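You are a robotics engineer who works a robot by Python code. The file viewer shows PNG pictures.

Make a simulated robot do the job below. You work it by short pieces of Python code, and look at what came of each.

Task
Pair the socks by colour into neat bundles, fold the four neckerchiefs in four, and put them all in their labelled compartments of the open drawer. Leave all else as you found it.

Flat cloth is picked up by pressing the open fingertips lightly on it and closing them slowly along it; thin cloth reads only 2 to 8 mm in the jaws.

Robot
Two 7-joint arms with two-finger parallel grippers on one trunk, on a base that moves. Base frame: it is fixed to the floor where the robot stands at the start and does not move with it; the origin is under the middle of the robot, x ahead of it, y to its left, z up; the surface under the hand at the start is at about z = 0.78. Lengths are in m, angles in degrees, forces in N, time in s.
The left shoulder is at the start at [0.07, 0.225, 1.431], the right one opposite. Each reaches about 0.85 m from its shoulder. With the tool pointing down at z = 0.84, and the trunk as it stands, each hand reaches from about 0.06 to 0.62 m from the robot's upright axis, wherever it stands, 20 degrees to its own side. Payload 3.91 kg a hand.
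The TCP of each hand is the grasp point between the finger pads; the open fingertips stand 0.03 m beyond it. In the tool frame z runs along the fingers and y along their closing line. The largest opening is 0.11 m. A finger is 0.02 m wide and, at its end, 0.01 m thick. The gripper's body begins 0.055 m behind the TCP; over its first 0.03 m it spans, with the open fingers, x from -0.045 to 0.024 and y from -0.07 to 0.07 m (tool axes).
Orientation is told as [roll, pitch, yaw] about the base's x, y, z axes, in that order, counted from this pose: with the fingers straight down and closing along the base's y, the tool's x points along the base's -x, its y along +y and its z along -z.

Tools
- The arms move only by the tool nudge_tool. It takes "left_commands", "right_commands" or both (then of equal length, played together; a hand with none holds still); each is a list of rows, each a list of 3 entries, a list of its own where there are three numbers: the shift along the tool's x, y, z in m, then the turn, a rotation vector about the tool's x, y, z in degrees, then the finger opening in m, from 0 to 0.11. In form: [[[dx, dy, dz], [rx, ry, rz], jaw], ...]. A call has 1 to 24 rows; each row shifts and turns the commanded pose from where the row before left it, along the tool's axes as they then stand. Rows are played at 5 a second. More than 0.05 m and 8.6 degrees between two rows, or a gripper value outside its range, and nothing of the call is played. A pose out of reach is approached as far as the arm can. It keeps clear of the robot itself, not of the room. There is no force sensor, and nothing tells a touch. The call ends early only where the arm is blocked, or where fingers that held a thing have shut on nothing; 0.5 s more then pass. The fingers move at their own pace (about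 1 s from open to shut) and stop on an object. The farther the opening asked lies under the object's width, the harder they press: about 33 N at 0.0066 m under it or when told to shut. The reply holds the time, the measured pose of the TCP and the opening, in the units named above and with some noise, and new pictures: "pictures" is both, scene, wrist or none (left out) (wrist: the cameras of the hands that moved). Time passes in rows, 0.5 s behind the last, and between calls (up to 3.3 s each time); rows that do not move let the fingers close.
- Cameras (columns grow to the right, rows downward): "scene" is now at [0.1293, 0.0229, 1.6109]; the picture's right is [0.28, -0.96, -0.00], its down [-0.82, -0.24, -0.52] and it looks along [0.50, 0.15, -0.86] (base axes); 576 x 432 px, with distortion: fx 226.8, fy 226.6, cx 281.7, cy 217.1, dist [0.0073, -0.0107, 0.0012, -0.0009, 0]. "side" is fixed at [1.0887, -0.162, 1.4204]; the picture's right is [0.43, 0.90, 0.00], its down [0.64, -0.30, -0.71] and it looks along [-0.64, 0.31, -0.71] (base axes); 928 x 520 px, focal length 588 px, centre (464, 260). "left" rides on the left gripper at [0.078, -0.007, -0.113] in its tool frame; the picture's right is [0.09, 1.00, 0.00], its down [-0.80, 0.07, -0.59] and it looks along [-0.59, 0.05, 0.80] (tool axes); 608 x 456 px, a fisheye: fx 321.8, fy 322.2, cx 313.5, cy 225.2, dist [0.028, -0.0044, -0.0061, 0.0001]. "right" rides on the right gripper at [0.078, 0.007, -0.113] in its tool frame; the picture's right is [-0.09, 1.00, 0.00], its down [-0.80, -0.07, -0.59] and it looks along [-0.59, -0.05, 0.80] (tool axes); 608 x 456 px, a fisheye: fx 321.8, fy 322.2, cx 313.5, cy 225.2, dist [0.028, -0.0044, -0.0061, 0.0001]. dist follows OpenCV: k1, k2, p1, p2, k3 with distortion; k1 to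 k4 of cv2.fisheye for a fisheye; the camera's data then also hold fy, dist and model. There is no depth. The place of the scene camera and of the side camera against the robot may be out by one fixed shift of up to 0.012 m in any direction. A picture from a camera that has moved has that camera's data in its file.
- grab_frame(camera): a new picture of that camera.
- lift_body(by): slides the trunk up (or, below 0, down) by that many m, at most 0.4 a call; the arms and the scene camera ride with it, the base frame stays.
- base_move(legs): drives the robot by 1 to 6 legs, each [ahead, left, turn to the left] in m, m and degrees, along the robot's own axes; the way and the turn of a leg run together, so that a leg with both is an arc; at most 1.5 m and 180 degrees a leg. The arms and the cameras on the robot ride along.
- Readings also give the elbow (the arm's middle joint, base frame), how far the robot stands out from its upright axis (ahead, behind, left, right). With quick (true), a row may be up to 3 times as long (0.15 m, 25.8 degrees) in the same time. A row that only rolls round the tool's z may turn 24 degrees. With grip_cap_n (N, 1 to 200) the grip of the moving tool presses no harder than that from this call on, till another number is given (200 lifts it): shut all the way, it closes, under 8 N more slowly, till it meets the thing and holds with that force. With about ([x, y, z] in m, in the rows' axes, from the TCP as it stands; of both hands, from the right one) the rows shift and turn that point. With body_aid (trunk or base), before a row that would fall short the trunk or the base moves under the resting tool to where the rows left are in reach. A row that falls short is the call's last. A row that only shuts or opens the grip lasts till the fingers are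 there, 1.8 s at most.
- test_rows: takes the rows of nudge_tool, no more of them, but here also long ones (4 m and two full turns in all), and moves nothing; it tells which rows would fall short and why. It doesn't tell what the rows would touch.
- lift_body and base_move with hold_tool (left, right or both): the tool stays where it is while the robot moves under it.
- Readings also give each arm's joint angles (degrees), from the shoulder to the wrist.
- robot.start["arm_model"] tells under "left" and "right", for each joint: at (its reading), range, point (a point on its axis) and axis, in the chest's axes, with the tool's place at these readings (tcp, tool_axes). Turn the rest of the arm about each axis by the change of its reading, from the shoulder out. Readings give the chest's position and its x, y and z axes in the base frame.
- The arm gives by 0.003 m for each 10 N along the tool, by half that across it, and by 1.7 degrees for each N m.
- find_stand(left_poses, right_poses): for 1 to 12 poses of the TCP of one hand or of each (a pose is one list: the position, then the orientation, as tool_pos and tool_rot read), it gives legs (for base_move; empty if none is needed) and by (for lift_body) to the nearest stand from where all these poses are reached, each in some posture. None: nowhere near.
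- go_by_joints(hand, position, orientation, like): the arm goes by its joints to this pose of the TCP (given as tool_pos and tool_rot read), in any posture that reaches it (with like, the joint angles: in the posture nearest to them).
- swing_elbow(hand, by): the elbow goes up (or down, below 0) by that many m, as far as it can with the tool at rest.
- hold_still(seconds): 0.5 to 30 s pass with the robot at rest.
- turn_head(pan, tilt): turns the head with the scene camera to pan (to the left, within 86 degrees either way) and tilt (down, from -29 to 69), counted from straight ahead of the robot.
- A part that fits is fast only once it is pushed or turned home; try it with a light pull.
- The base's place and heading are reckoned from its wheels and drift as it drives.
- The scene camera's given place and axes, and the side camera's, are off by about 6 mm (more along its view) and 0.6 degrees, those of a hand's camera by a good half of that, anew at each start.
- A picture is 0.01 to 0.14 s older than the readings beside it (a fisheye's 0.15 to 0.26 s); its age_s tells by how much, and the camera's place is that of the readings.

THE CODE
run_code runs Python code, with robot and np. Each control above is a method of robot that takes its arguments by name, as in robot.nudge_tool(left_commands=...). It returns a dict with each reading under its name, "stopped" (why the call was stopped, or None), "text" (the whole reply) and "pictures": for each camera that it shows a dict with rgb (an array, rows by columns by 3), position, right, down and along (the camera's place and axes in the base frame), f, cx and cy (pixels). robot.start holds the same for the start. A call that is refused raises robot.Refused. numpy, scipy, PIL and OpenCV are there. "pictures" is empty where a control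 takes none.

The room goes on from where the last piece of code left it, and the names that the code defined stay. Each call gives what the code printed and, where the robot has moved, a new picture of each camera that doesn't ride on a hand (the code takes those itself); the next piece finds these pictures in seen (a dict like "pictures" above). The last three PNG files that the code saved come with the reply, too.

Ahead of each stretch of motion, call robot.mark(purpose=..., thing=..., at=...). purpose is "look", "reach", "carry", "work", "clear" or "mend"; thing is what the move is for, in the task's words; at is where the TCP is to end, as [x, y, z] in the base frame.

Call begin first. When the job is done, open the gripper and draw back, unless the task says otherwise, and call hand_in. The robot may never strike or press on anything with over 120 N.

Request:
begin()

```text
The code runs in /workdir/runs/start0.
t: 0.0
left_tool_pos: [0.4864, 0.3274, 0.9688]
left_tool_rot: [0.0, 0.1, 0.0]
left_width: 0.11
left_joint angles: [8.8, 1.5, 15.7, 88.0, -7.5, -96.9, -8.3]
left_elbow: [0.135, 0.238, 1.137]
right_tool_pos: [0.4315, -0.1018, 1.006]
right_tool_rot: [0.0, 0.0, 0.0]
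right_width: 0.11
right_joint angles: [0.3, -1.5, -16.9, 103.0, -5.7, -103.7, 22.4]
right_elbow: [0.091, -0.211, 1.131]
trunk travel left (down, up): [-0.926, 0.014]
robot x, y, heading: [-0.0026, 0.0009, -0.1]
stands out: [0.53, 0.26, 0.4, 0.28]
chest position: [0.0045, 0.001, 1.4305]
chest axes: [[1.0, 0.0, -0.0031], [0.0, 1.0, -0.0007], [0.0031, 0.0007, 1.0]]
head pan, tilt: [16.3, 58.7]
at 0 s; pictures: scene, side
```

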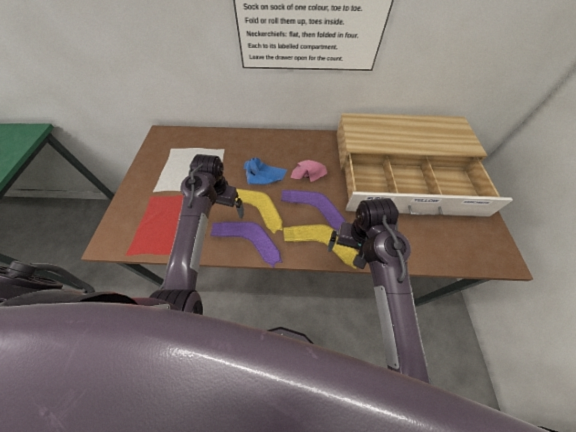

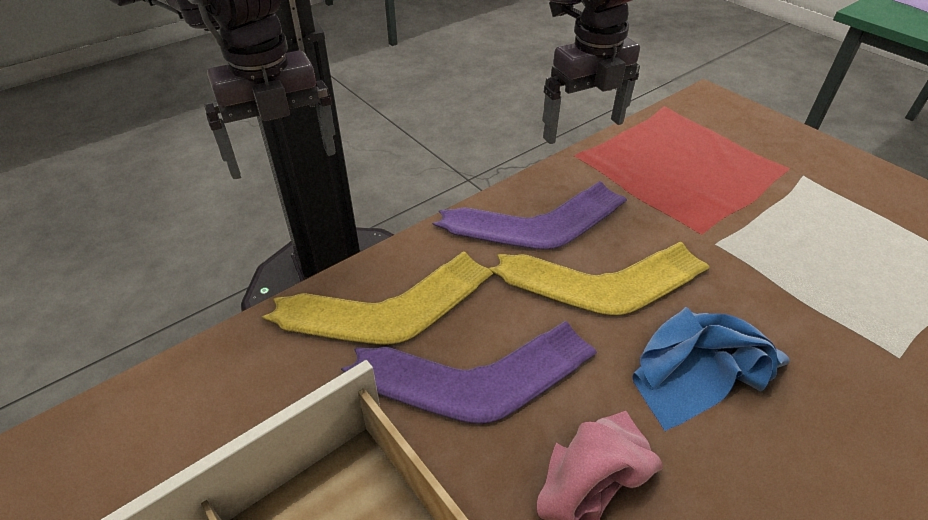

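```python
from PIL import Image
import cv2, json
print(robot.start.keys())
for k,v in robot.start.items():
    if k not in ('pictures',): print(k, v)
for c,p in robot.start['pictures'].items():
    print(c,{k:(v if k!='rgb' else v.shape) for k,v in p.items()})
p=robot.start['pictures']['scene']
im=Image.fromarray(p['rgb'])
im.resize((1728,1296),Image.LANCZOS).save('scene0.png')
im.crop((330,100,530,240)).resize((1400,980),Image.LANCZOS).save('drawer0.png')
```

```text
dict_keys(['stopped', 'text', 't', 'left_tool_pos', 'left_tool_rot', 'left_width', 'left_joint angles', 'left_elbow', 'right_tool_pos', 'right_tool_rot', 'right_width', 'right_joint angles', 'right_elbow', 'trunk travel left (down, up)', 'robot x, y, heading', 'stands out', 'chest position', 'chest axes', 'head pan, tilt', 'pictures', 'arm_model'])
stopped None
text t: 0.0
left_tool_pos: [0.4864, 0.3274, 0.9688]
left_tool_rot: [0.0, 0.1, 0.0]
left_width: 0.11
left_joint angles: [8.8, 1.5, 15.7, 88.0, -7.5, -96.9, -8.3]
left_elbow: [0.135, 0.238, 1.137]
right_tool_pos: [0.4315, -0.1018, 1.006]
right_tool_rot: [0.0, 0.0, 0.0]
right_width: 0.11
right_joint angles: [0.3, -1.5, -16.9, 103.0, -5.7, -103.7, 22.4]
right_elbow: [0.091, -0.211, 1.131]
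trunk travel left (down, up): [-0.926, 0.014]
robot x, y, heading: [-0.0026, 0.0009, -0.1]
stands out: [0.53, 0.26, 0.4, 0.28]
chest position: [0.0045, 0.001, 1.4305]
chest axes: [[1.0, 0.0, -0.0031], [0.0, 1.0, -0.0007], [0.0031, 0.0007, 1.0]]
head pan, tilt: [16.3, 58.7]
t 0.0
left_tool_pos [0.4864, 0.3274, 0.9688]
left_tool_rot [0.0, 0.1, 0.0]
left_width 0.11
left_joint angles [8.8, 1.5, 15.7, 88.0, -7.5, -96.9, -8.3]
left_elbow [0.135, 0.238, 1.137]
right_tool_pos [0.4315, -0.1018, 1.006]
right_tool_rot [0.0, 0.0, 0.0]
right_width 0.11
right_joint angles [0.3, -1.5, -16.9, 103.0, -5.7, -103.7, 22.4]
right_elbow [0.091, -0.211, 1.131]
trunk travel left (down, up) [-0.926, 0.014]
robot x, y, heading [-0.0026, 0.0009, -0.1]
stands out [0.53, 0.26, 0.4, 0.28]
chest position [0.0045, 0.001, 1.4305]
chest axes [[1.0, 0.0, -0.0031], [0.0, 1.0, -0.0007], [0.0031, 0.0007, 1.0]]
head pan, tilt [16.3, 58.7]
arm_model {'left': {'at': [8.81, 1.54, 15.66, 87.99, -7.46, -96.9, -8.27], 'range': [[-66.0, 170.0], [-23.0, 147.0], [-147.0, 147.0], [2.0, 144.0], [-84.0, 84.0], [-115.0, 115.0], [-172.0, 172.0]], 'point': [[0.0655, 0.154, 0.0005], [0.0655, 0.224, 0.0006], [0.0796, 0.2265, -0.0883], [0.1314, 0.2377, -0.2925], [0.4059, 0.3152, -0.2773], [0.4796, 0.3259, -0.268], [0.4798, 0.3259, -0.323]], 'axis': [[0.0, -1.0, -0.0007], [0.9877, -0.0001, 0.1562], [-0.1562, -0.0276, 0.9873], [0.2707, -0.9625, 0.0159], [-0.1227, -0.0181, 0.9923], [0.1444, -0.9895, -0.0002], [-0.0039, -0.0008, 1.0]], 'slides': [False, False, False, False, False, False, False], 'tcp': [0.4803, 0.3261, -0.458], 'tool_axes': [[-1.0, -0.0006, -0.0039], [-0.0006, 1.0, 0.0008], [0.0039, 0.0008, -1.0]]}, 'right': {'at': [0.35, -1.49, -16.92, 103.02, -5.71, -103.72, 22.45], 'range': [[-66.0, 170.0], [-23.0, 147.0], [-147.0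, 147.0], [2.0, 144.0], [-84.0, 84.0], [-115.0, 115.0], [-172.0, 172.0]], 'point': [[0.0655, -0.156, 0.0003], [0.0655, -0.226, 0.0002], [0.0663, -0.2236, -0.0897], [0.0874, -0.2122, -0.2993], [0.3569, -0.1313, -0.2499], [0.4241, -0.1034, -0.2317], [0.4244, -0.1034, -0.2867]], 'axis': [[0.0, -1.0, -0.0007], [-1.0, 0.0, -0.0092], [0.0092, 0.0266, -0.9996], [0.2913, -0.9564, -0.0228], [0.2245, 0.0915, -0.9702], [0.3825, -0.924, 0.0013], [0.0055, 0.0008, -1.0]], 'slides': [False, False, False, False, False, False, False], 'tcp': [0.4252, -0.1032, -0.4217], 'tool_axes': [[-1.0, -0.0006, -0.0055], [-0.0007, 1.0, 0.0008], [0.0055, 0.0008, -1.0]]}}
scene {'position': array([0.1293, 0.0229, 1.6109]), 'right': array([ 2.814e-01, -9.596e-01, -2.000e-04]), 'down': array([-0.8215, -0.2408, -0.5168]), 'along': array([ 0.4959,  0.1456, -0.8561]), 'f': 226.8, 'cx': 281.7, 'cy': 217.1, 'fy': 226.6, 'dist': array([ 0.0073, -0.0107,  0.0012, -0.0009,  0.    ]), 'model': 'radial', 'age_s': 0.041, 'rgb': (432, 576, 3)}
right {'position': array([ 0.3536, -0.0941,  1.1194]), 'right': array([ 0.0874,  0.9962, -0.001 ]), 'down': array([ 0.8016, -0.0697,  0.5937]), 'along': array([ 0.5914, -0.0527, -0.8046]), 'f': 321.8, 'cx': 313.5, 'cy': 225.2, 'fy': 322.2, 'dist': array([ 0.028 , -0.0044, -0.0061,  0.0001]), 'model': 'fisheye', 'age_s': 0.171, 'rgb': (456, 608, 3)}
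left {'position': array([0.4089, 0.3201, 1.0825]), 'right': array([-8.860e-02,  9.961e-01, -9.000e-04]), 'down': array([0.8025, 0.0719, 0.5921]), 'along': array([ 0.5899,  0.0518, -0.8058]), 'f': 321.8, 'cx': 313.5, 'cy': 225.2, 'fy': 322.2, 'dist': array([ 0.028 , -0.0044, -0.0061,  0.0001]), 'model': 'fisheye', 'age_s': 0.227, 'rgb': (456, 608, 3)}
side {'position': array([ 1.0887, -0.162 ,  1.4204]), 'right': array([0.4319, 0.9019, 0.    ]), 'down': array([ 0.6369, -0.305 , -0.708 ]), 'along': array([-0.6386,  0.3058, -0.7062]), 'f': 588.0, 'cx': 464.0, 'cy': 260.0, 'age_s': 0.087, 'rgb': (520, 928, 3)}
at 0 s; pictures: scene0.png, drawer0.png
```

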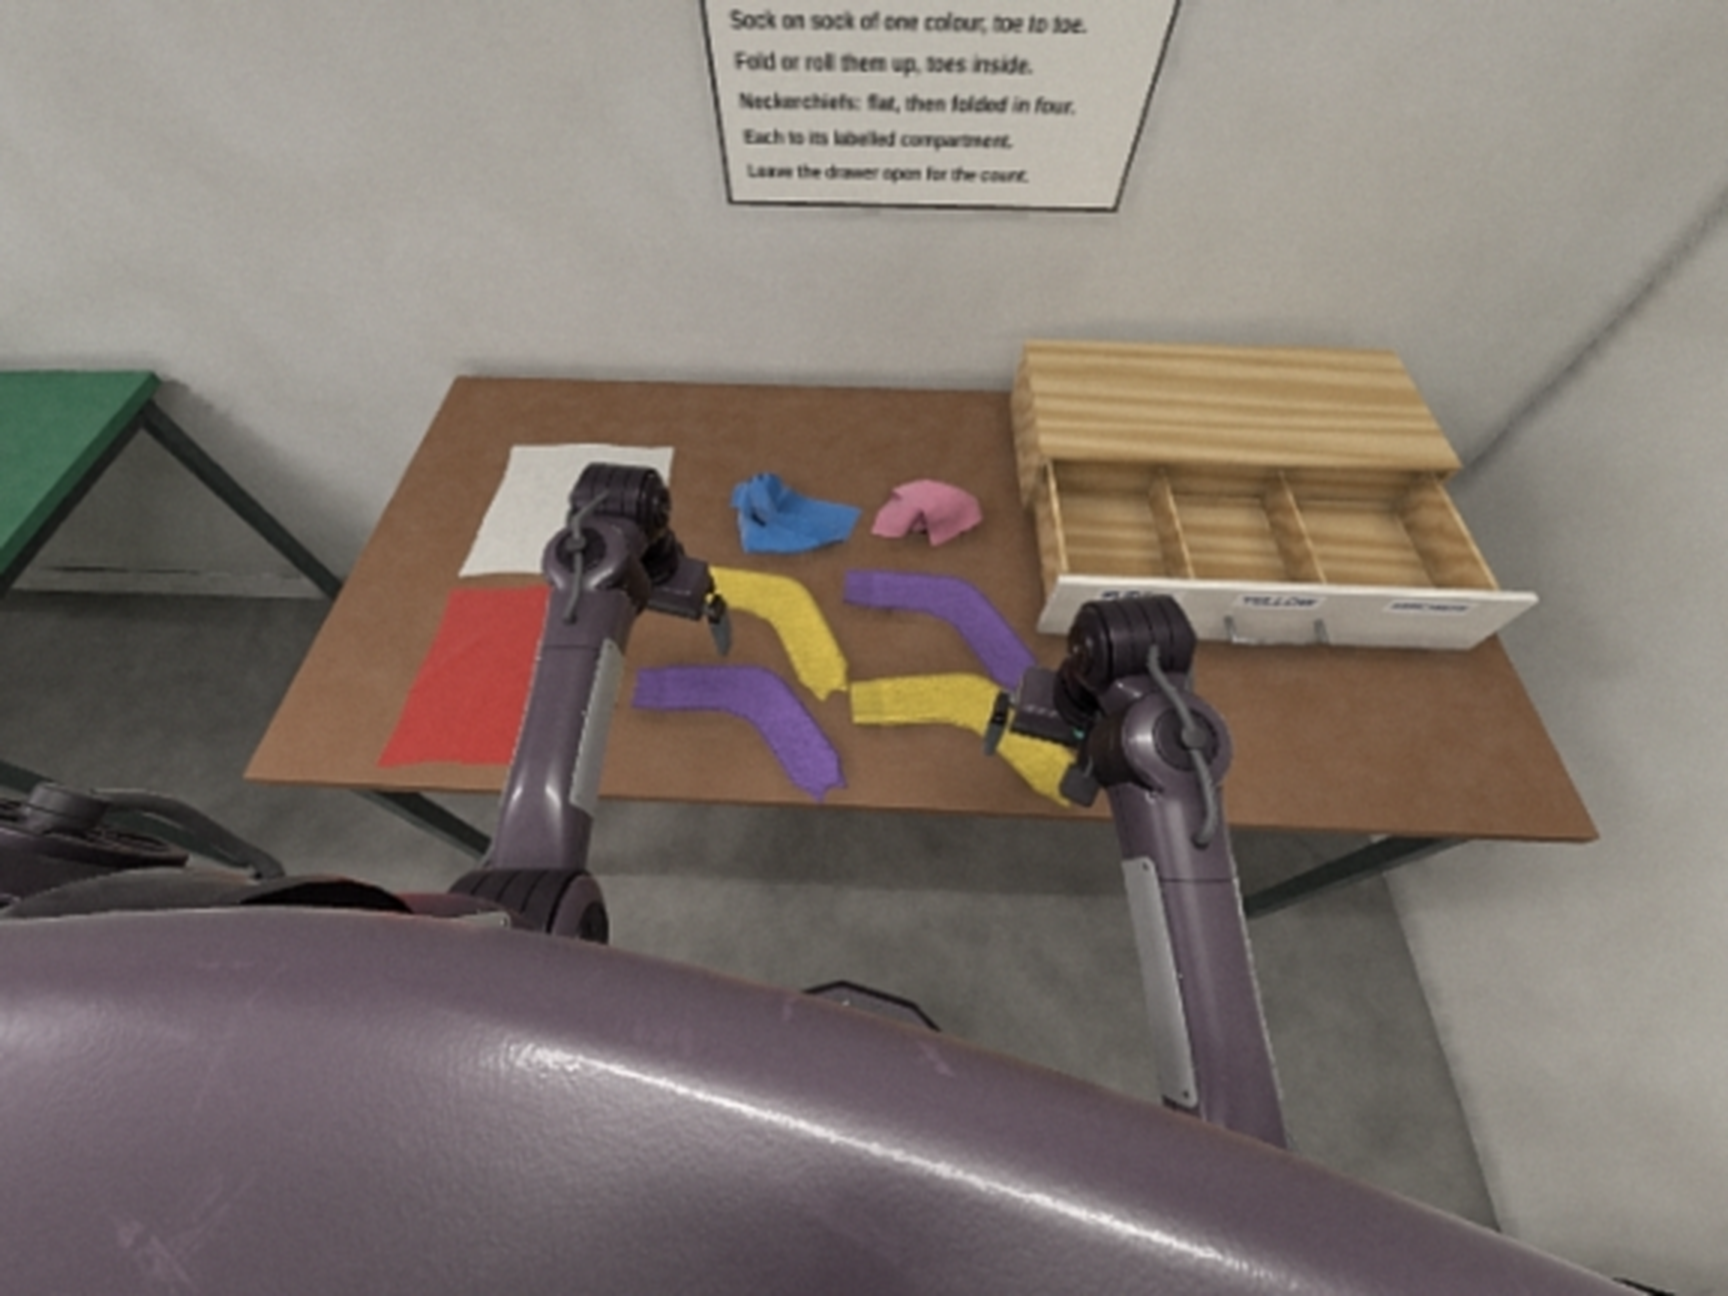

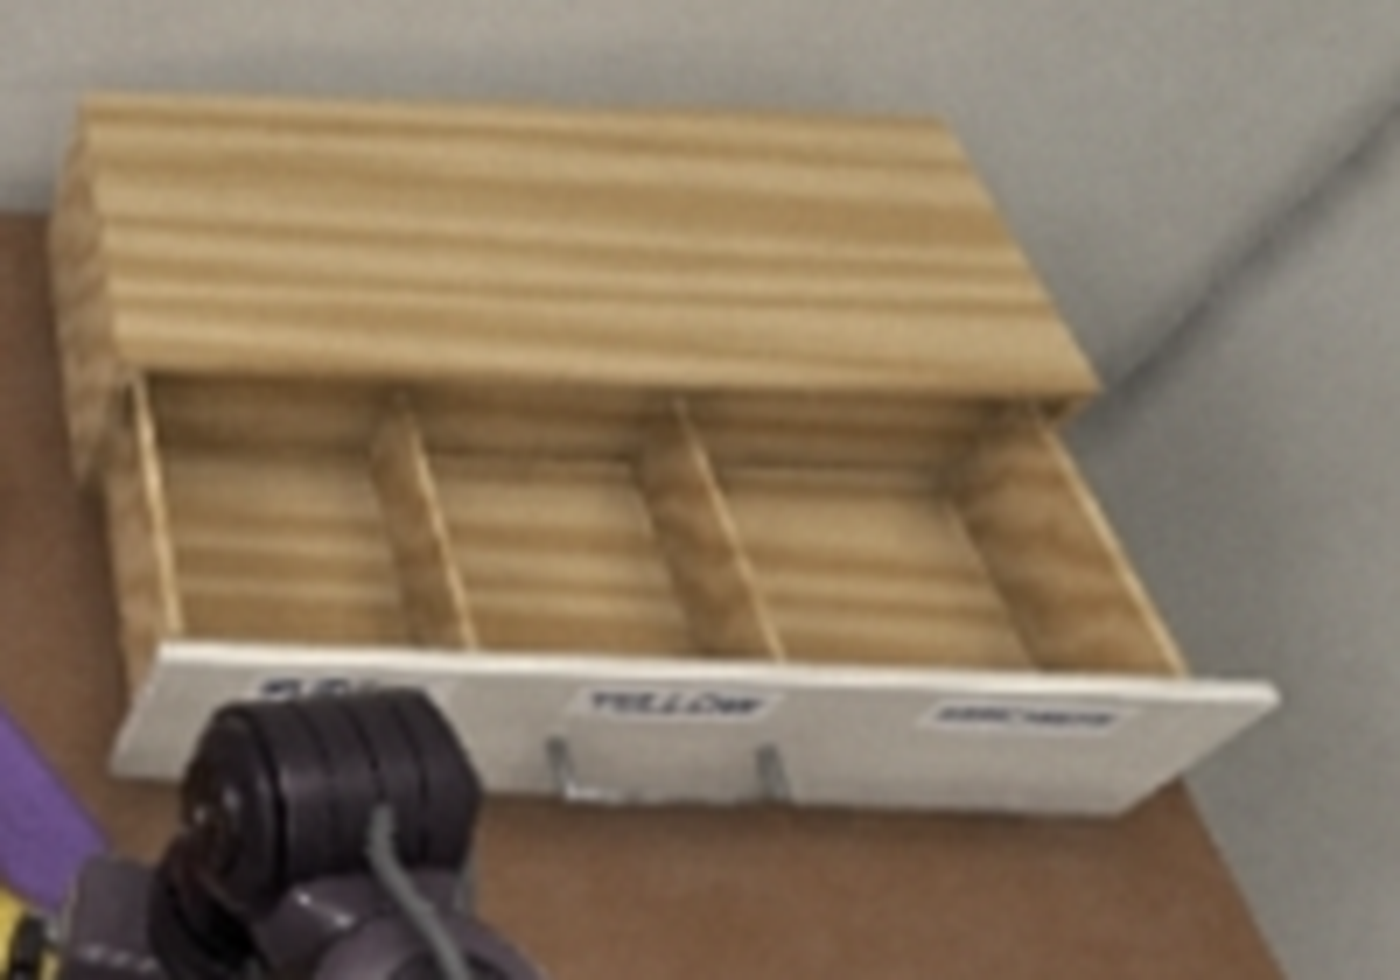

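```python
S0=robot.start['pictures']
Image.fromarray(np.hstack([S0['left']['rgb'],S0['right']['rgb']])).resize((1824,684),Image.LANCZOS).save('hands0.png')
robot.mark(purpose="look",thing="the sign on the wall",at=list(robot.start['right_tool_pos']))
r=robot.turn_head(pan=5,tilt=25)
print(r['text'])
p=r['pictures']['scene']; SIGN=p
Image.fromarray(p['rgb']).resize((1728,1296),Image.LANCZOS).save('sign.png')
```

```text
t: 1.4
left_tool_pos: [0.4866, 0.3279, 0.9689]
left_tool_rot: [-0.1, 0.2, 0.0]
left_width: 0.11
left_joint angles: [8.9, 1.6, 15.7, 87.9, -7.5, -97.0, -8.3]
left_elbow: [0.135, 0.239, 1.138]
right_tool_pos: [0.4319, -0.1017, 1.0059]
right_tool_rot: [-0.1, 0.1, 0.0]
right_width: 0.11
right_joint angles: [0.5, -1.5, -16.9, 102.9, -5.7, -103.8, 22.5]
right_elbow: [0.092, -0.211, 1.131]
trunk travel left (down, up): [-0.926, 0.014]
robot x, y, heading: [-0.0026, 0.0009, -0.1]
stands out: [0.53, 0.26, 0.4, 0.28]
chest position: [0.0045, 0.001, 1.4305]
chest axes: [[1.0, 0.0, -0.0031], [0.0, 1.0, -0.0007], [0.0031, 0.0007, 1.0]]
head pan, tilt: [5.0, 25.0]
at 1 s; pictures: scene, side, hands0.png, sign.png
```

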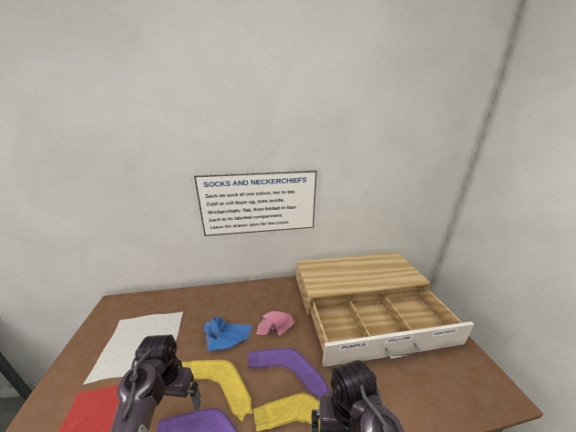

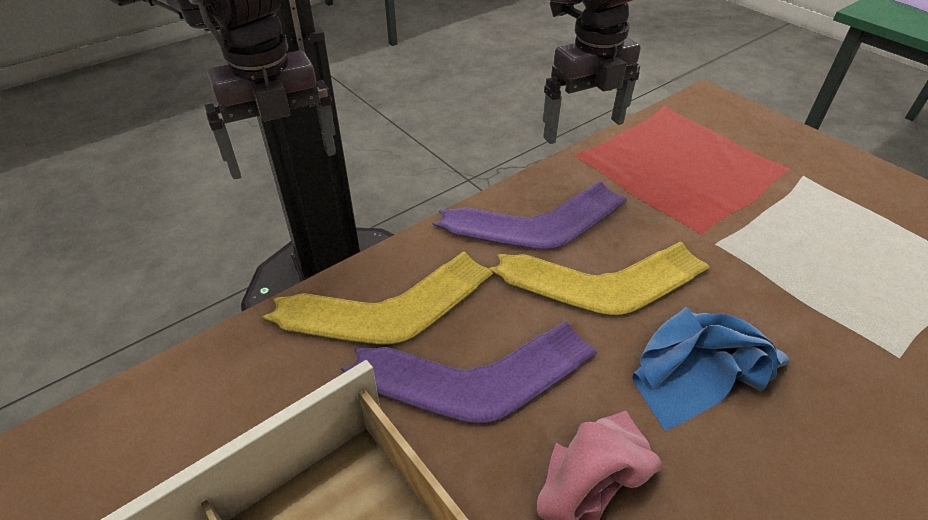

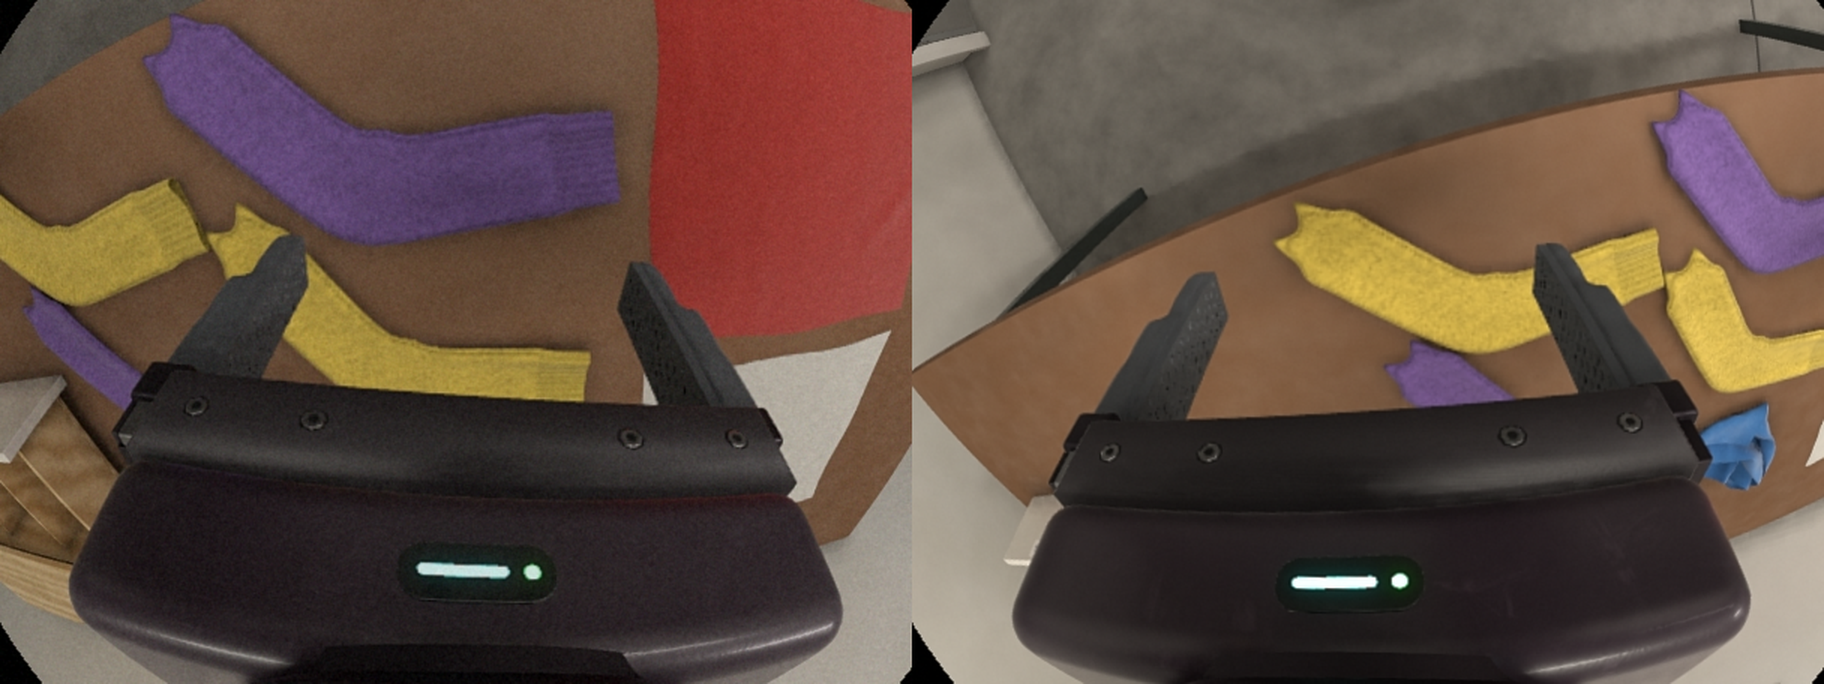

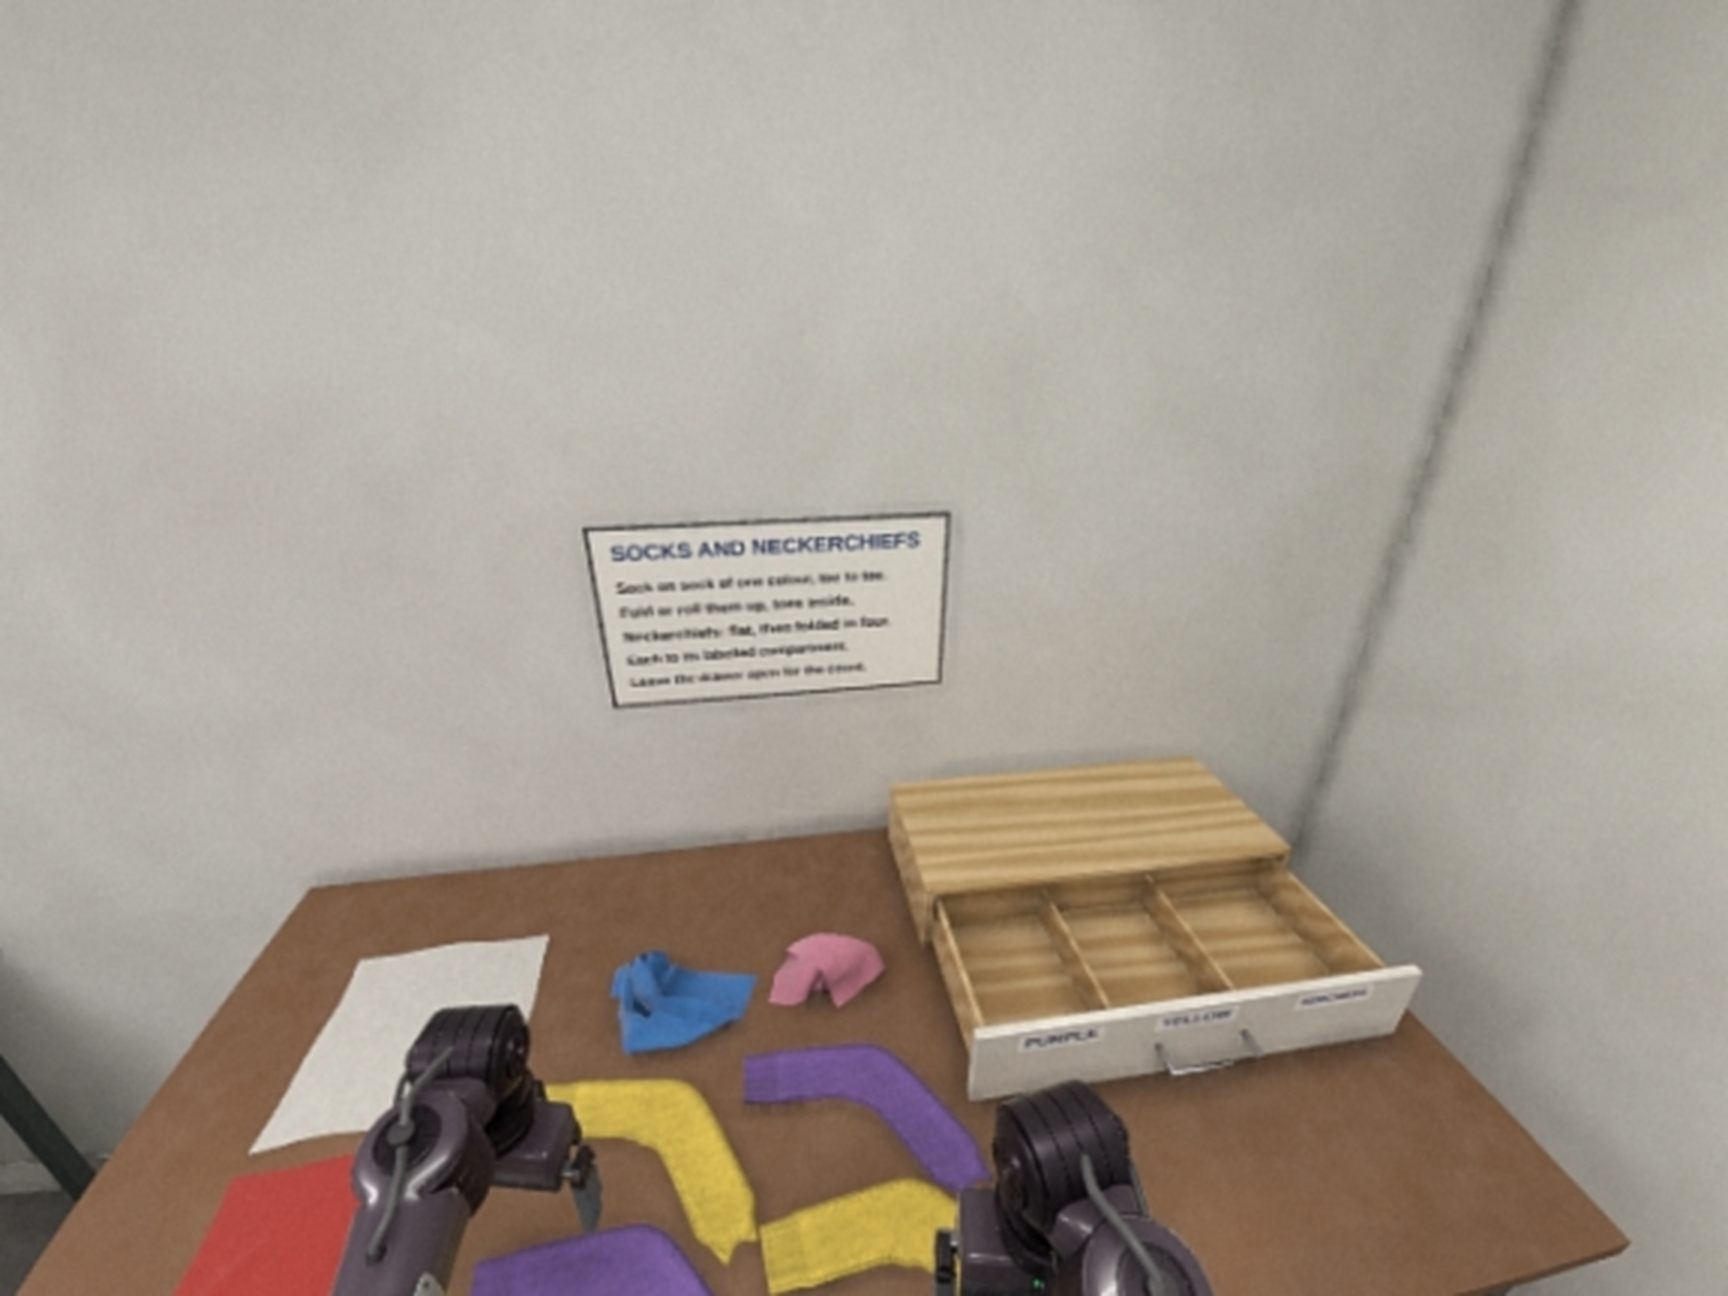

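```python
from PIL import ImageDraw
from scipy.spatial.transform import Rotation as Rot
def proj(p,P):
    P=np.asarray(P,float); d=P-np.array(p['position'])
    x=d@np.array(p['right']); y=d@np.array(p['down']); z=d@np.array(p['along'])
    fx=p['f']; fy=p.get('fy',fx); m=p.get('model')
    if m=='fisheye':
        k=p['dist']; r=np.hypot(x,y); th=np.arctan2(r,z)
        td=th*(1+k[0]*th**2+k[1]*th**4+k[2]*th**6+k[3]*th**8)
        s=td/np.maximum(r,1e-9); u=x*s; v=y*s
        bad=th>1.35
    else:
        bad=z<=1e-3; z=np.where(bad,1,z)
        u=x/z; v=y/z
        if m=='radial':
            k1,k2,p1,p2,k3=p['dist']; r2=u*u+v*v; bad=bad|(r2>3.2)
            f=1+k1*r2+k2*r2**2+k3*r2**3
            u,v=u*f+2*p1*u*v+p2*(r2+2*u*u), v*f+p1*(r2+2*v*v)+2*p2*u*v
    U=np.stack([fx*u+p['cx'],fy*v+p['cy']],-1)
    U[bad]=-1e4
    return U
def ray(p,uv):
    uv=np.asarray(uv,float).reshape(-1,1,2)
    K=np.array([[p['f'],0,p['cx']],[0,p.get('fy',p['f']),p['cy']],[0,0,1]]); m=p.get('model')
    if m=='fisheye':
        a=(uv.reshape(-1,2)-[p['cx'],p['cy']])/[p['f'],p['fy']]; td=np.linalg.norm(a,axis=1); th=td.copy(); k=p['dist']
        for _ in range(20): th=td/(1+k[0]*th**2+k[1]*th**4+k[2]*th**6+k[3]*th**8)
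        n=np.c_[a/np.maximum(td,1e-9)[:,None]*np.sin(th)[:,None],np.cos(th)]
    else:
        a=cv2.undistortPoints(uv,K,np.array(p['dist']) if m=='radial' else None).reshape(-1,2)
        n=np.c_[a,np.ones(len(a))]
    d=n@np.array([p['right'],p['down'],p['along']])
    return d/np.linalg.norm(d,axis=1)[:,None]
def hit(p,uv,z):
    d=ray(p,uv); o=np.array(p['position']); t=(z-o[2])/d[:,2]
    return (o+d*t[:,None]).squeeze()
def tri(obs):
    A=np.zeros((3,3)); b=np.zeros(3); L=[]
    for p,uv in obs:
        d=ray(p,uv)[0]; o=np.array(p['position']); M=np.eye(3)-np.outer(d,d); A+=M; b+=M@o; L.append((M,o))
    X=np.linalg.solve(A,b)
    return X.round(4),[round(float(np.linalg.norm(M@(X-o))),4) for M,o in L]
def ortho(p,z,x0,x1,y0,y1,res=0.001,grid=0.05,lab=True):
    xs=np.arange(x1,x0,-res); ys=np.arange(y1,y0,-res)
    X,Y=np.meshgrid(xs,ys,indexing='ij'); P=np.stack([X,Y,np.full_like(X,z)],-1)
    U=proj(p,P).astype(np.float32)
    im=cv2.remap(p['rgb'],U[...,0],U[...,1],cv2.INTER_CUBIC)
    if grid:
        ov=im.copy()
        for x in np.arange(np.ceil(x0/grid)*grid,x1,grid):
            r=int(round((x1-x)/res)); cv2.line(ov,(0,r),(im.shape[1],r),(255,255,255),1)
        for y in np.arange(np.ceil(y0/grid)*grid,y1,grid):
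            c=int(round((y1-y)/res)); cv2.line(ov,(c,0),(c,im.shape[0]),(255,255,255),1)
        im=cv2.addWeighted(im,0.75,ov,0.25,0)
        for x in np.arange(np.ceil(x0/grid)*grid,x1,grid):
            r=int(round((x1-x)/res)); cv2.putText(im,'%.2f'%x,(2,r-2),0,0.4,(0,255,255),1,cv2.LINE_AA)
        for y in np.arange(np.ceil(y0/grid)*grid,y1,grid):
            c=int(round((y1-y)/res)); cv2.putText(im,'%.2f'%y,(c+2,12),0,0.38,(0,255,255),1,cv2.LINE_AA)
    return im
def save(im,n): Image.fromarray(im).save(n)
save(ortho(S0['scene'],0.78,0.1,1.25,-0.8,1.05,0.00115),'o_scene.png')
save(ortho(S0['side'],0.78,0.15,1.05,-0.4,1.0,0.001),'o_side.png')
save(np.hstack([ortho(S0['left'],0.78,0.25,0.85,0.0,0.8,0.001),ortho(S0['right'],0.78,0.25,0.85,-0.4,0.4,0.001)]),'o_hands.png')
```

```text
at 1 s; pictures: o_scene.png, o_side.png, o_hands.png
```

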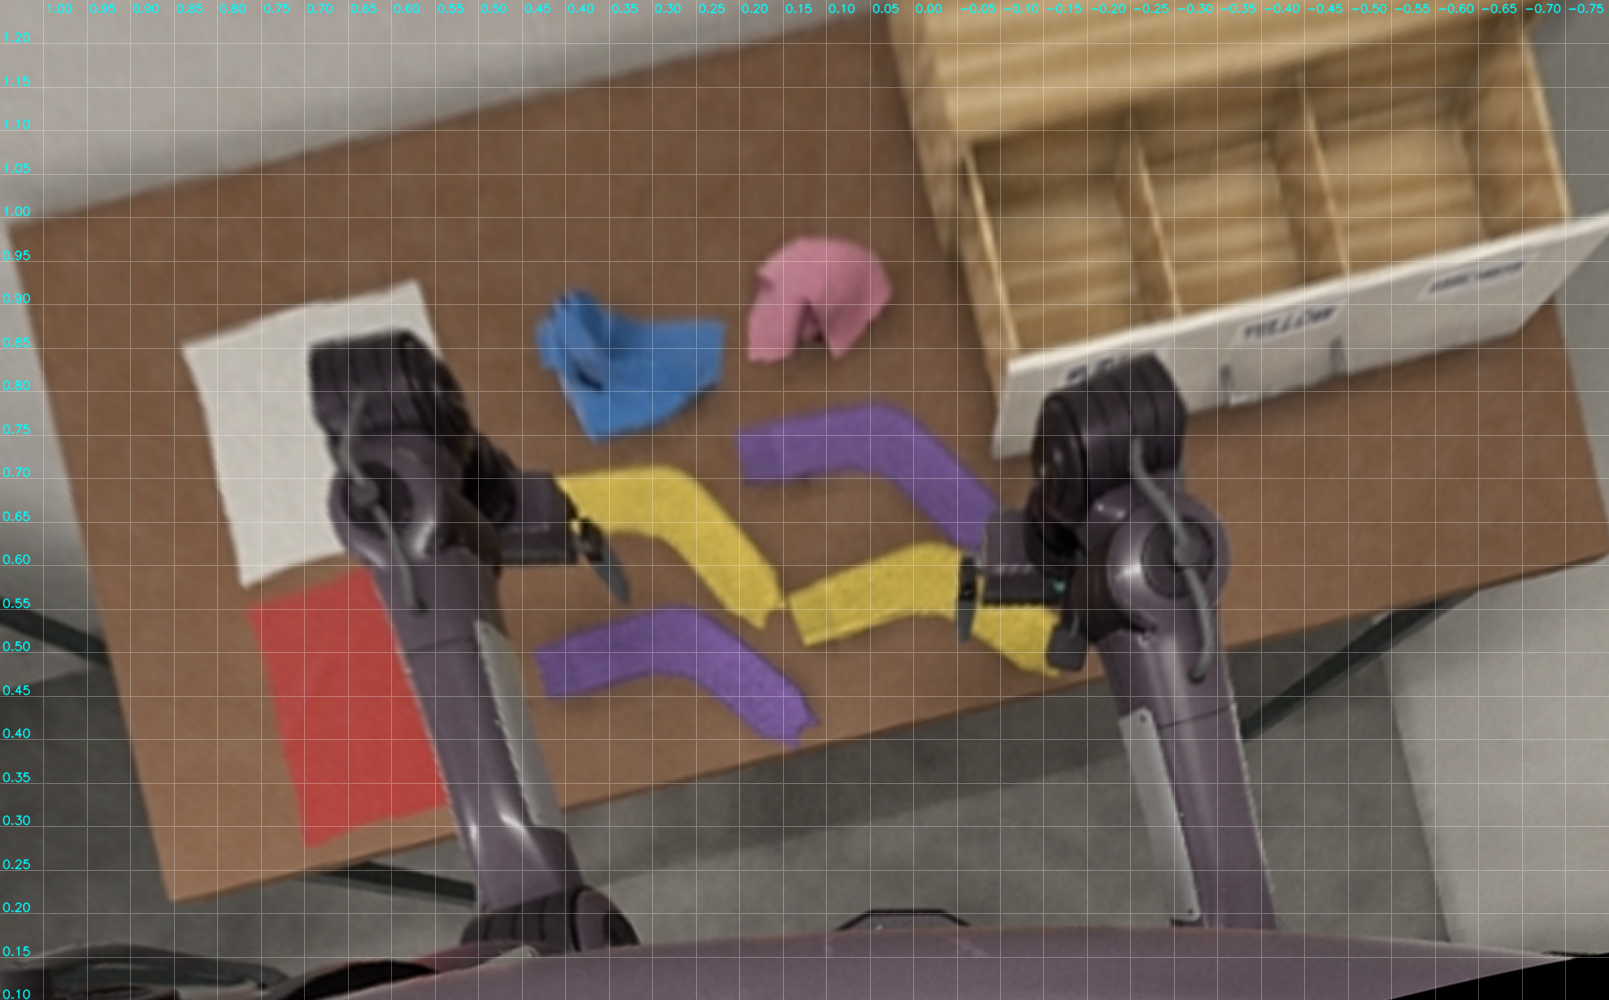

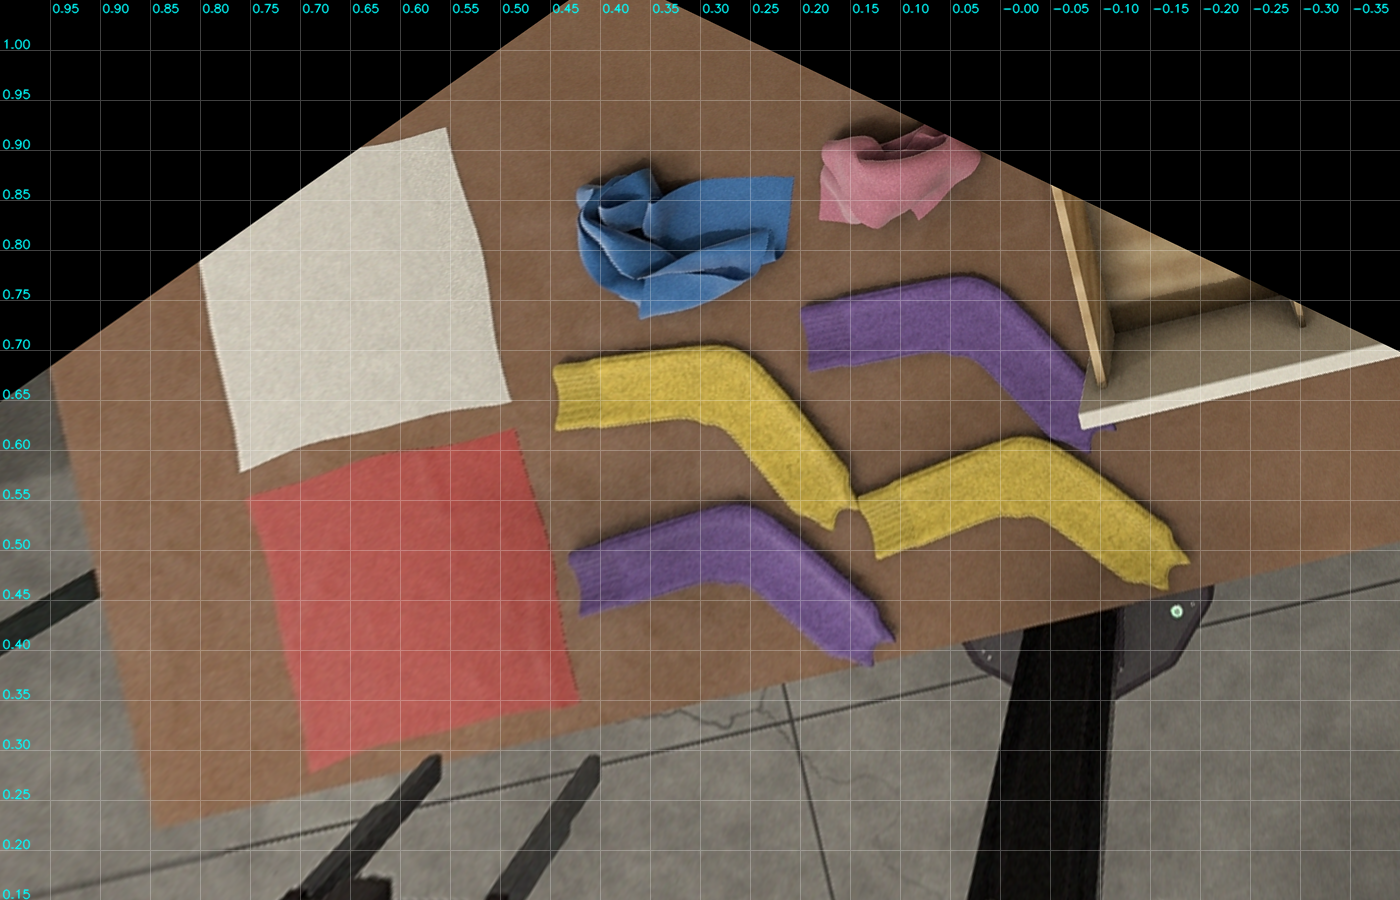

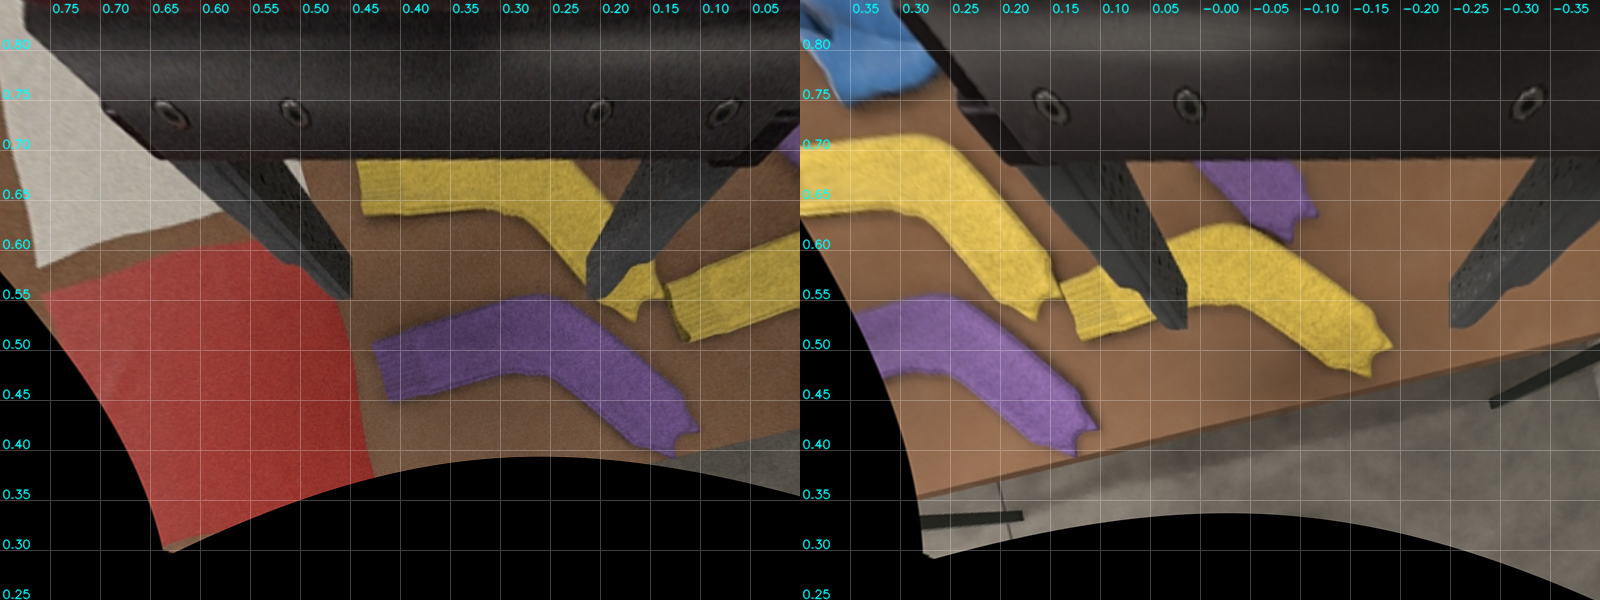

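```python
import time
def crop(p,box,s=4,name=None,grid=10):
    x0,y0,x1,y1=box
    im=cv2.resize(p['rgb'][y0:y1,x0:x1],None,fx=s,fy=s,interpolation=cv2.INTER_CUBIC)
    if grid:
        for x in range((x0//grid+1)*grid,x1,grid):
            c=int((x-x0+0.5)*s); cv2.line(im,(c,0),(c,6),(0,255,255),1)
            if (x//grid)%2==0: cv2.putText(im,str(x),(c-10,17),0,0.38,(0,255,255),1,cv2.LINE_AA)
        for y in range((y0//grid+1)*grid,y1,grid):
            r=int((y-y0+0.5)*s); cv2.line(im,(0,r),(6,r),(0,255,255),1)
            if (y//grid)%2==0: cv2.putText(im,str(y),(8,r+4),0,0.38,(0,255,255),1,cv2.LINE_AA)
    if name: save(im,name)
    return im
def s3(x,y): return ((x+0.5)/3-0.5,(y+0.5)/3-0.5)
def hl(x,y): return ((x+0.5)/1.5-0.5,(y+0.5)/1.5-0.5)
def hr(x,y): return hl(x-912,y)
sc,sd,cl,cr=S0['scene'],S0['side'],S0['left'],S0['right']
print('purple toe1',tri([(cl,hl(170,14)),(cr,hr(1681,90))]),tri([(sc,s3(820,801)),(sd,(438,210))]))
print('purple toe2',tri([(cl,hl(143,60)),(cr,hr(1652,123))]),tri([(sc,s3(846,786)),(sd,(432,225))]))
print('yellow toe1',tri([(cl,hl(238,204)),(cr,hr(1697,249))]),tri([(sc,s3(826,701)),(sd,(498,254))]))
print('white corner',tri([(cl,hl(891,330)),(sd,(803,176))]),tri([(sc,s3(459,576)),(sd,(803,176))]))
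print('red corner',tri([(sc,s3(379,766)),(sd,(665,107))]))
print('table corner',tri([(sc,s3(245,775)),(sd,(703,80))]))
print('white far right',tri([(sc,s3(673,447)),(sd,(900,357))]))
print('blue corner',tri([(sc,s3(861,509)),(sd,(665,430))]))
print('drawer front top-left',tri([(sc,s3(1058,577)),(sd,(373,365))]),tri([(sc,s3(1056,582)),(sd,(366,360))]))
TH=np.radians(13.4); RT=Rot.from_euler('z',TH); RTm=RT.as_matrix()
def toT(P): return np.asarray(P,float)@RTm
def toB(P): return np.asarray(P,float)@RTm.T
for n,uv in dict(fl=(245,775),fr=(1598,836),bl=(457,377)).items(): print(n,toT(hit(sc,s3(*uv),0.78)).round(3))
AM=robot.start['arm_model']
def fk(h,q,full=False):
    m=AM[h]; R=np.eye(3); t=np.zeros(3); pts=[];axs=[]
    for i in range(7):
        a=np.array(m['axis'][i]); a=a/np.linalg.norm(a); p=np.array(m['point'][i])
        pts.append(R@p+t); axs.append(R@a)
        Ri=Rot.from_rotvec(a*np.radians(q[i]-m['at'][i])).as_matrix()
        t=R@(p-Ri@p)+t; R=R@Ri
    P=R@np.array(m['tcp'])+t; A=R@np.array(m['tool_axes']).T
    return (P,A,np.array(pts),np.array(axs)) if full else (P,A)
def ik(h,P,A,q0=None,it=120):
    m=AM[h]; rg=np.array(m['range']); q=np.array(m['at'] if q0 is None else q0,float)
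    lo=rg[:,0]+2; hi=rg[:,1]-2
    for _ in range(it):
        p,a,pts,axs=fk(h,q,True)
        e=np.r_[P-p,0.2*Rot.from_matrix(A@a.T).as_rotvec()]
        if np.linalg.norm(e)<3e-4: break
        J=np.r_[np.cross(axs,p-pts).T,0.2*axs.T]
        for _2 in range(2):
            dq=np.degrees(J.T@np.linalg.solve(J@J.T+2e-4*np.eye(6),e))
            blk=((q<=lo+1e-6)&(dq<0))|((q>=hi-1e-6)&(dq>0))
            if not blk.any(): break
            J=J.copy(); J[:,blk]=0
        dq*=min(1,12/max(1e-9,abs(dq).max())); q=np.clip(q+dq,lo,hi)
    return q,np.linalg.norm(e)
print(fk('left',AM['left']['at']))
```

```text
purple toe1 (array([0.3929, 0.1256, 0.78  ]), [0.0008, 0.0008]) (array([0.3886, 0.1294, 0.7851]), [0.0042, 0.0042])
purple toe2 (array([0.421 , 0.1017, 0.7807]), [0.0004, 0.0004]) (array([0.4174, 0.1049, 0.7835]), [0.0031, 0.0031])
yellow toe1 (array([0.5287, 0.167 , 0.7814]), [0.0006, 0.0006]) (array([0.5253, 0.1669, 0.7854]), [0.0008, 0.0008])
white corner (array([0.5805, 0.7582, 0.7818]), [0.0015, 0.0015]) (array([0.5758, 0.7694, 0.7758]), [0.0032, 0.0032])
red corner (array([0.2767, 0.697 , 0.7756]), [0.0015, 0.0015])
table corner (array([0.2168, 0.8559, 0.7735]), [0.0033, 0.0033])
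white far right (array([0.923 , 0.5657, 0.7795]), [0.0055, 0.0055])
blue corner (array([0.8745, 0.212 , 0.7829]), [0.0053, 0.0053])
drawer front top-left (array([ 0.7239, -0.0909,  0.9065]), [0.0021, 0.0021]) (array([ 0.7149, -0.0925,  0.906 ]), [0.0051, 0.0051])
fl [0.409 0.78  0.78 ]
fr [ 0.416 -0.926  0.78 ]
bl [1.202 0.782 0.78 ]
(array([ 0.4803,  0.3261, -0.458 ]), array([[-1.0e+00, -6.0e-04,  3.9e-03],
       [-6.0e-04,  1.0e+00,  8.0e-04],
       [-3.9e-03,  8.0e-04, -1.0e+00]]))
at 1 s; pictures: none, as the robot has not moved
```

```python
def orthoT(p,z,u0,u1,v0,v1,res=0.001,grid=0.05,off=(0,0,0)):
    q=dict(p)
    for k in ('position','right','down','along'): q[k]=toT(p[k])
    q['position']=q['position']+np.array(off)
    return ortho(q,z,u0,u1,v0,v1,res,grid)
def dc(x,y): return (330+(x+0.5)/7-0.5,100+(y+0.5)/7-0.5)
for n,uv in dict(ftl=(162,648),ftr=(1275,688)).items(): print(n,toT(hit(sc,dc(*uv),0.906)).round(3))
print('side wall top front',tri([(sc,dc(175,638)),(sd,(364,395))]))
for z in (0.88,0.89):
  print(z)
  for n,uv in dict(lw_f=(175,638),lw_b=(138,380),d1f=(470,645),d1b=(403,398),d2f=(778,658),d2b=(678,402),rw_f=(1185,675),rw_b=(1030,410)).items(): print('  ',n,toT(hit(sc,dc(*uv),z)).round(3))
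  print('   side: lw',toT(hit(sd,[(364,395),(462,519)],z)).round(3),'d1',toT(hit(sd,[(206,503)],z)).round(3))
for z in (0.80,0.81):
  print(z)
  for n,uv in dict(p_bl=(160,445),p_br=(375,450),y_br=(635,458),k_br=(945,490),k_fr=(1040,665),y_fr=(700,650),p_fr=(410,640)).items(): print('  ',n,toT(hit(sc,dc(*uv),z)).round(3))
for n,uv in dict(cfl=(115,365),cfr=(1100,392),cbl=(88,97),cbr=(945,122)).items(): print(n,toT(hit(sc,dc(*uv),0.912)).round(3))
print('case bottom',toT(hit(sc,[dc(75,485),dc(50,240)],0.778)).round(3))
save(orthoT(sd,0.785,0.38,1.0,-0.35,0.65,0.0007),'o_side.png')
save(orthoT(sc,0.785,0.38,1.25,-0.95,0.8,0.0011),'o_scene.png')
```

```text
ftl [ 0.684 -0.256  0.906]
ftr [ 0.689 -0.867  0.906]
side wall top front (array([ 0.7452, -0.1054,  0.8911]), [0.0065, 0.0065])
0.88
   lw_f [ 0.712 -0.273  0.88 ]
   lw_b [ 0.922 -0.274  0.88 ]
   d1f [ 0.716 -0.443  0.88 ]
   d1b [ 0.915 -0.442  0.88 ]
   d2f [ 0.716 -0.618  0.88 ]
   d2b [ 0.921 -0.618  0.88 ]
   rw_f [ 0.716 -0.85   0.88 ]
   rw_b [ 0.927 -0.843  0.88 ]
   side: lw [[ 0.691 -0.278  0.88 ]
 [ 0.857 -0.279  0.88 ]] d1 [ 0.697 -0.453  0.88 ]
0.89
   lw_f [ 0.704 -0.27   0.89 ]
   lw_b [ 0.911 -0.27   0.89 ]
   d1f [ 0.708 -0.437  0.89 ]
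   d1b [ 0.904 -0.436  0.89 ]
   d2f [ 0.708 -0.61   0.89 ]
   d2b [ 0.91  -0.609  0.89 ]
   rw_f [ 0.708 -0.839  0.89 ]
   rw_b [ 0.916 -0.832  0.89 ]
   side: lw [[ 0.697 -0.281  0.89 ]
 [ 0.86  -0.281  0.89 ]] d1 [ 0.703 -0.452  0.89 ]
0.8
   p_bl [ 0.945 -0.311  0.8  ]
   p_br [ 0.948 -0.46   0.8  ]
   y_br [ 0.95  -0.639  0.8  ]
   k_br [ 0.932 -0.845  0.8  ]
   k_fr [ 0.783 -0.851  0.8  ]
   y_fr [ 0.783 -0.637  0.8  ]
   p_fr [ 0.782 -0.453  0.8  ]
0.81
   p_bl [ 0.935 -0.308  0.81 ]
   p_br [ 0.938 -0.455  0.81 ]
   y_br [ 0.94  -0.632  0.81 ]
   k_br [ 0.922 -0.835  0.81 ]
   k_fr [ 0.775 -0.841  0.81 ]
   y_fr [ 0.775 -0.629  0.81 ]
   p_fr [ 0.774 -0.447  0.81 ]
cfl [ 0.9   -0.249  0.912]
cfr [ 0.91  -0.857  0.912]
cbl [ 1.171 -0.256  0.912]
cbr [ 1.177 -0.859  0.912]
case bottom [[ 0.926 -0.256  0.778]
 [ 1.185 -0.257  0.778]]
at 1 s; pictures: o_side.png, o_scene.png
```

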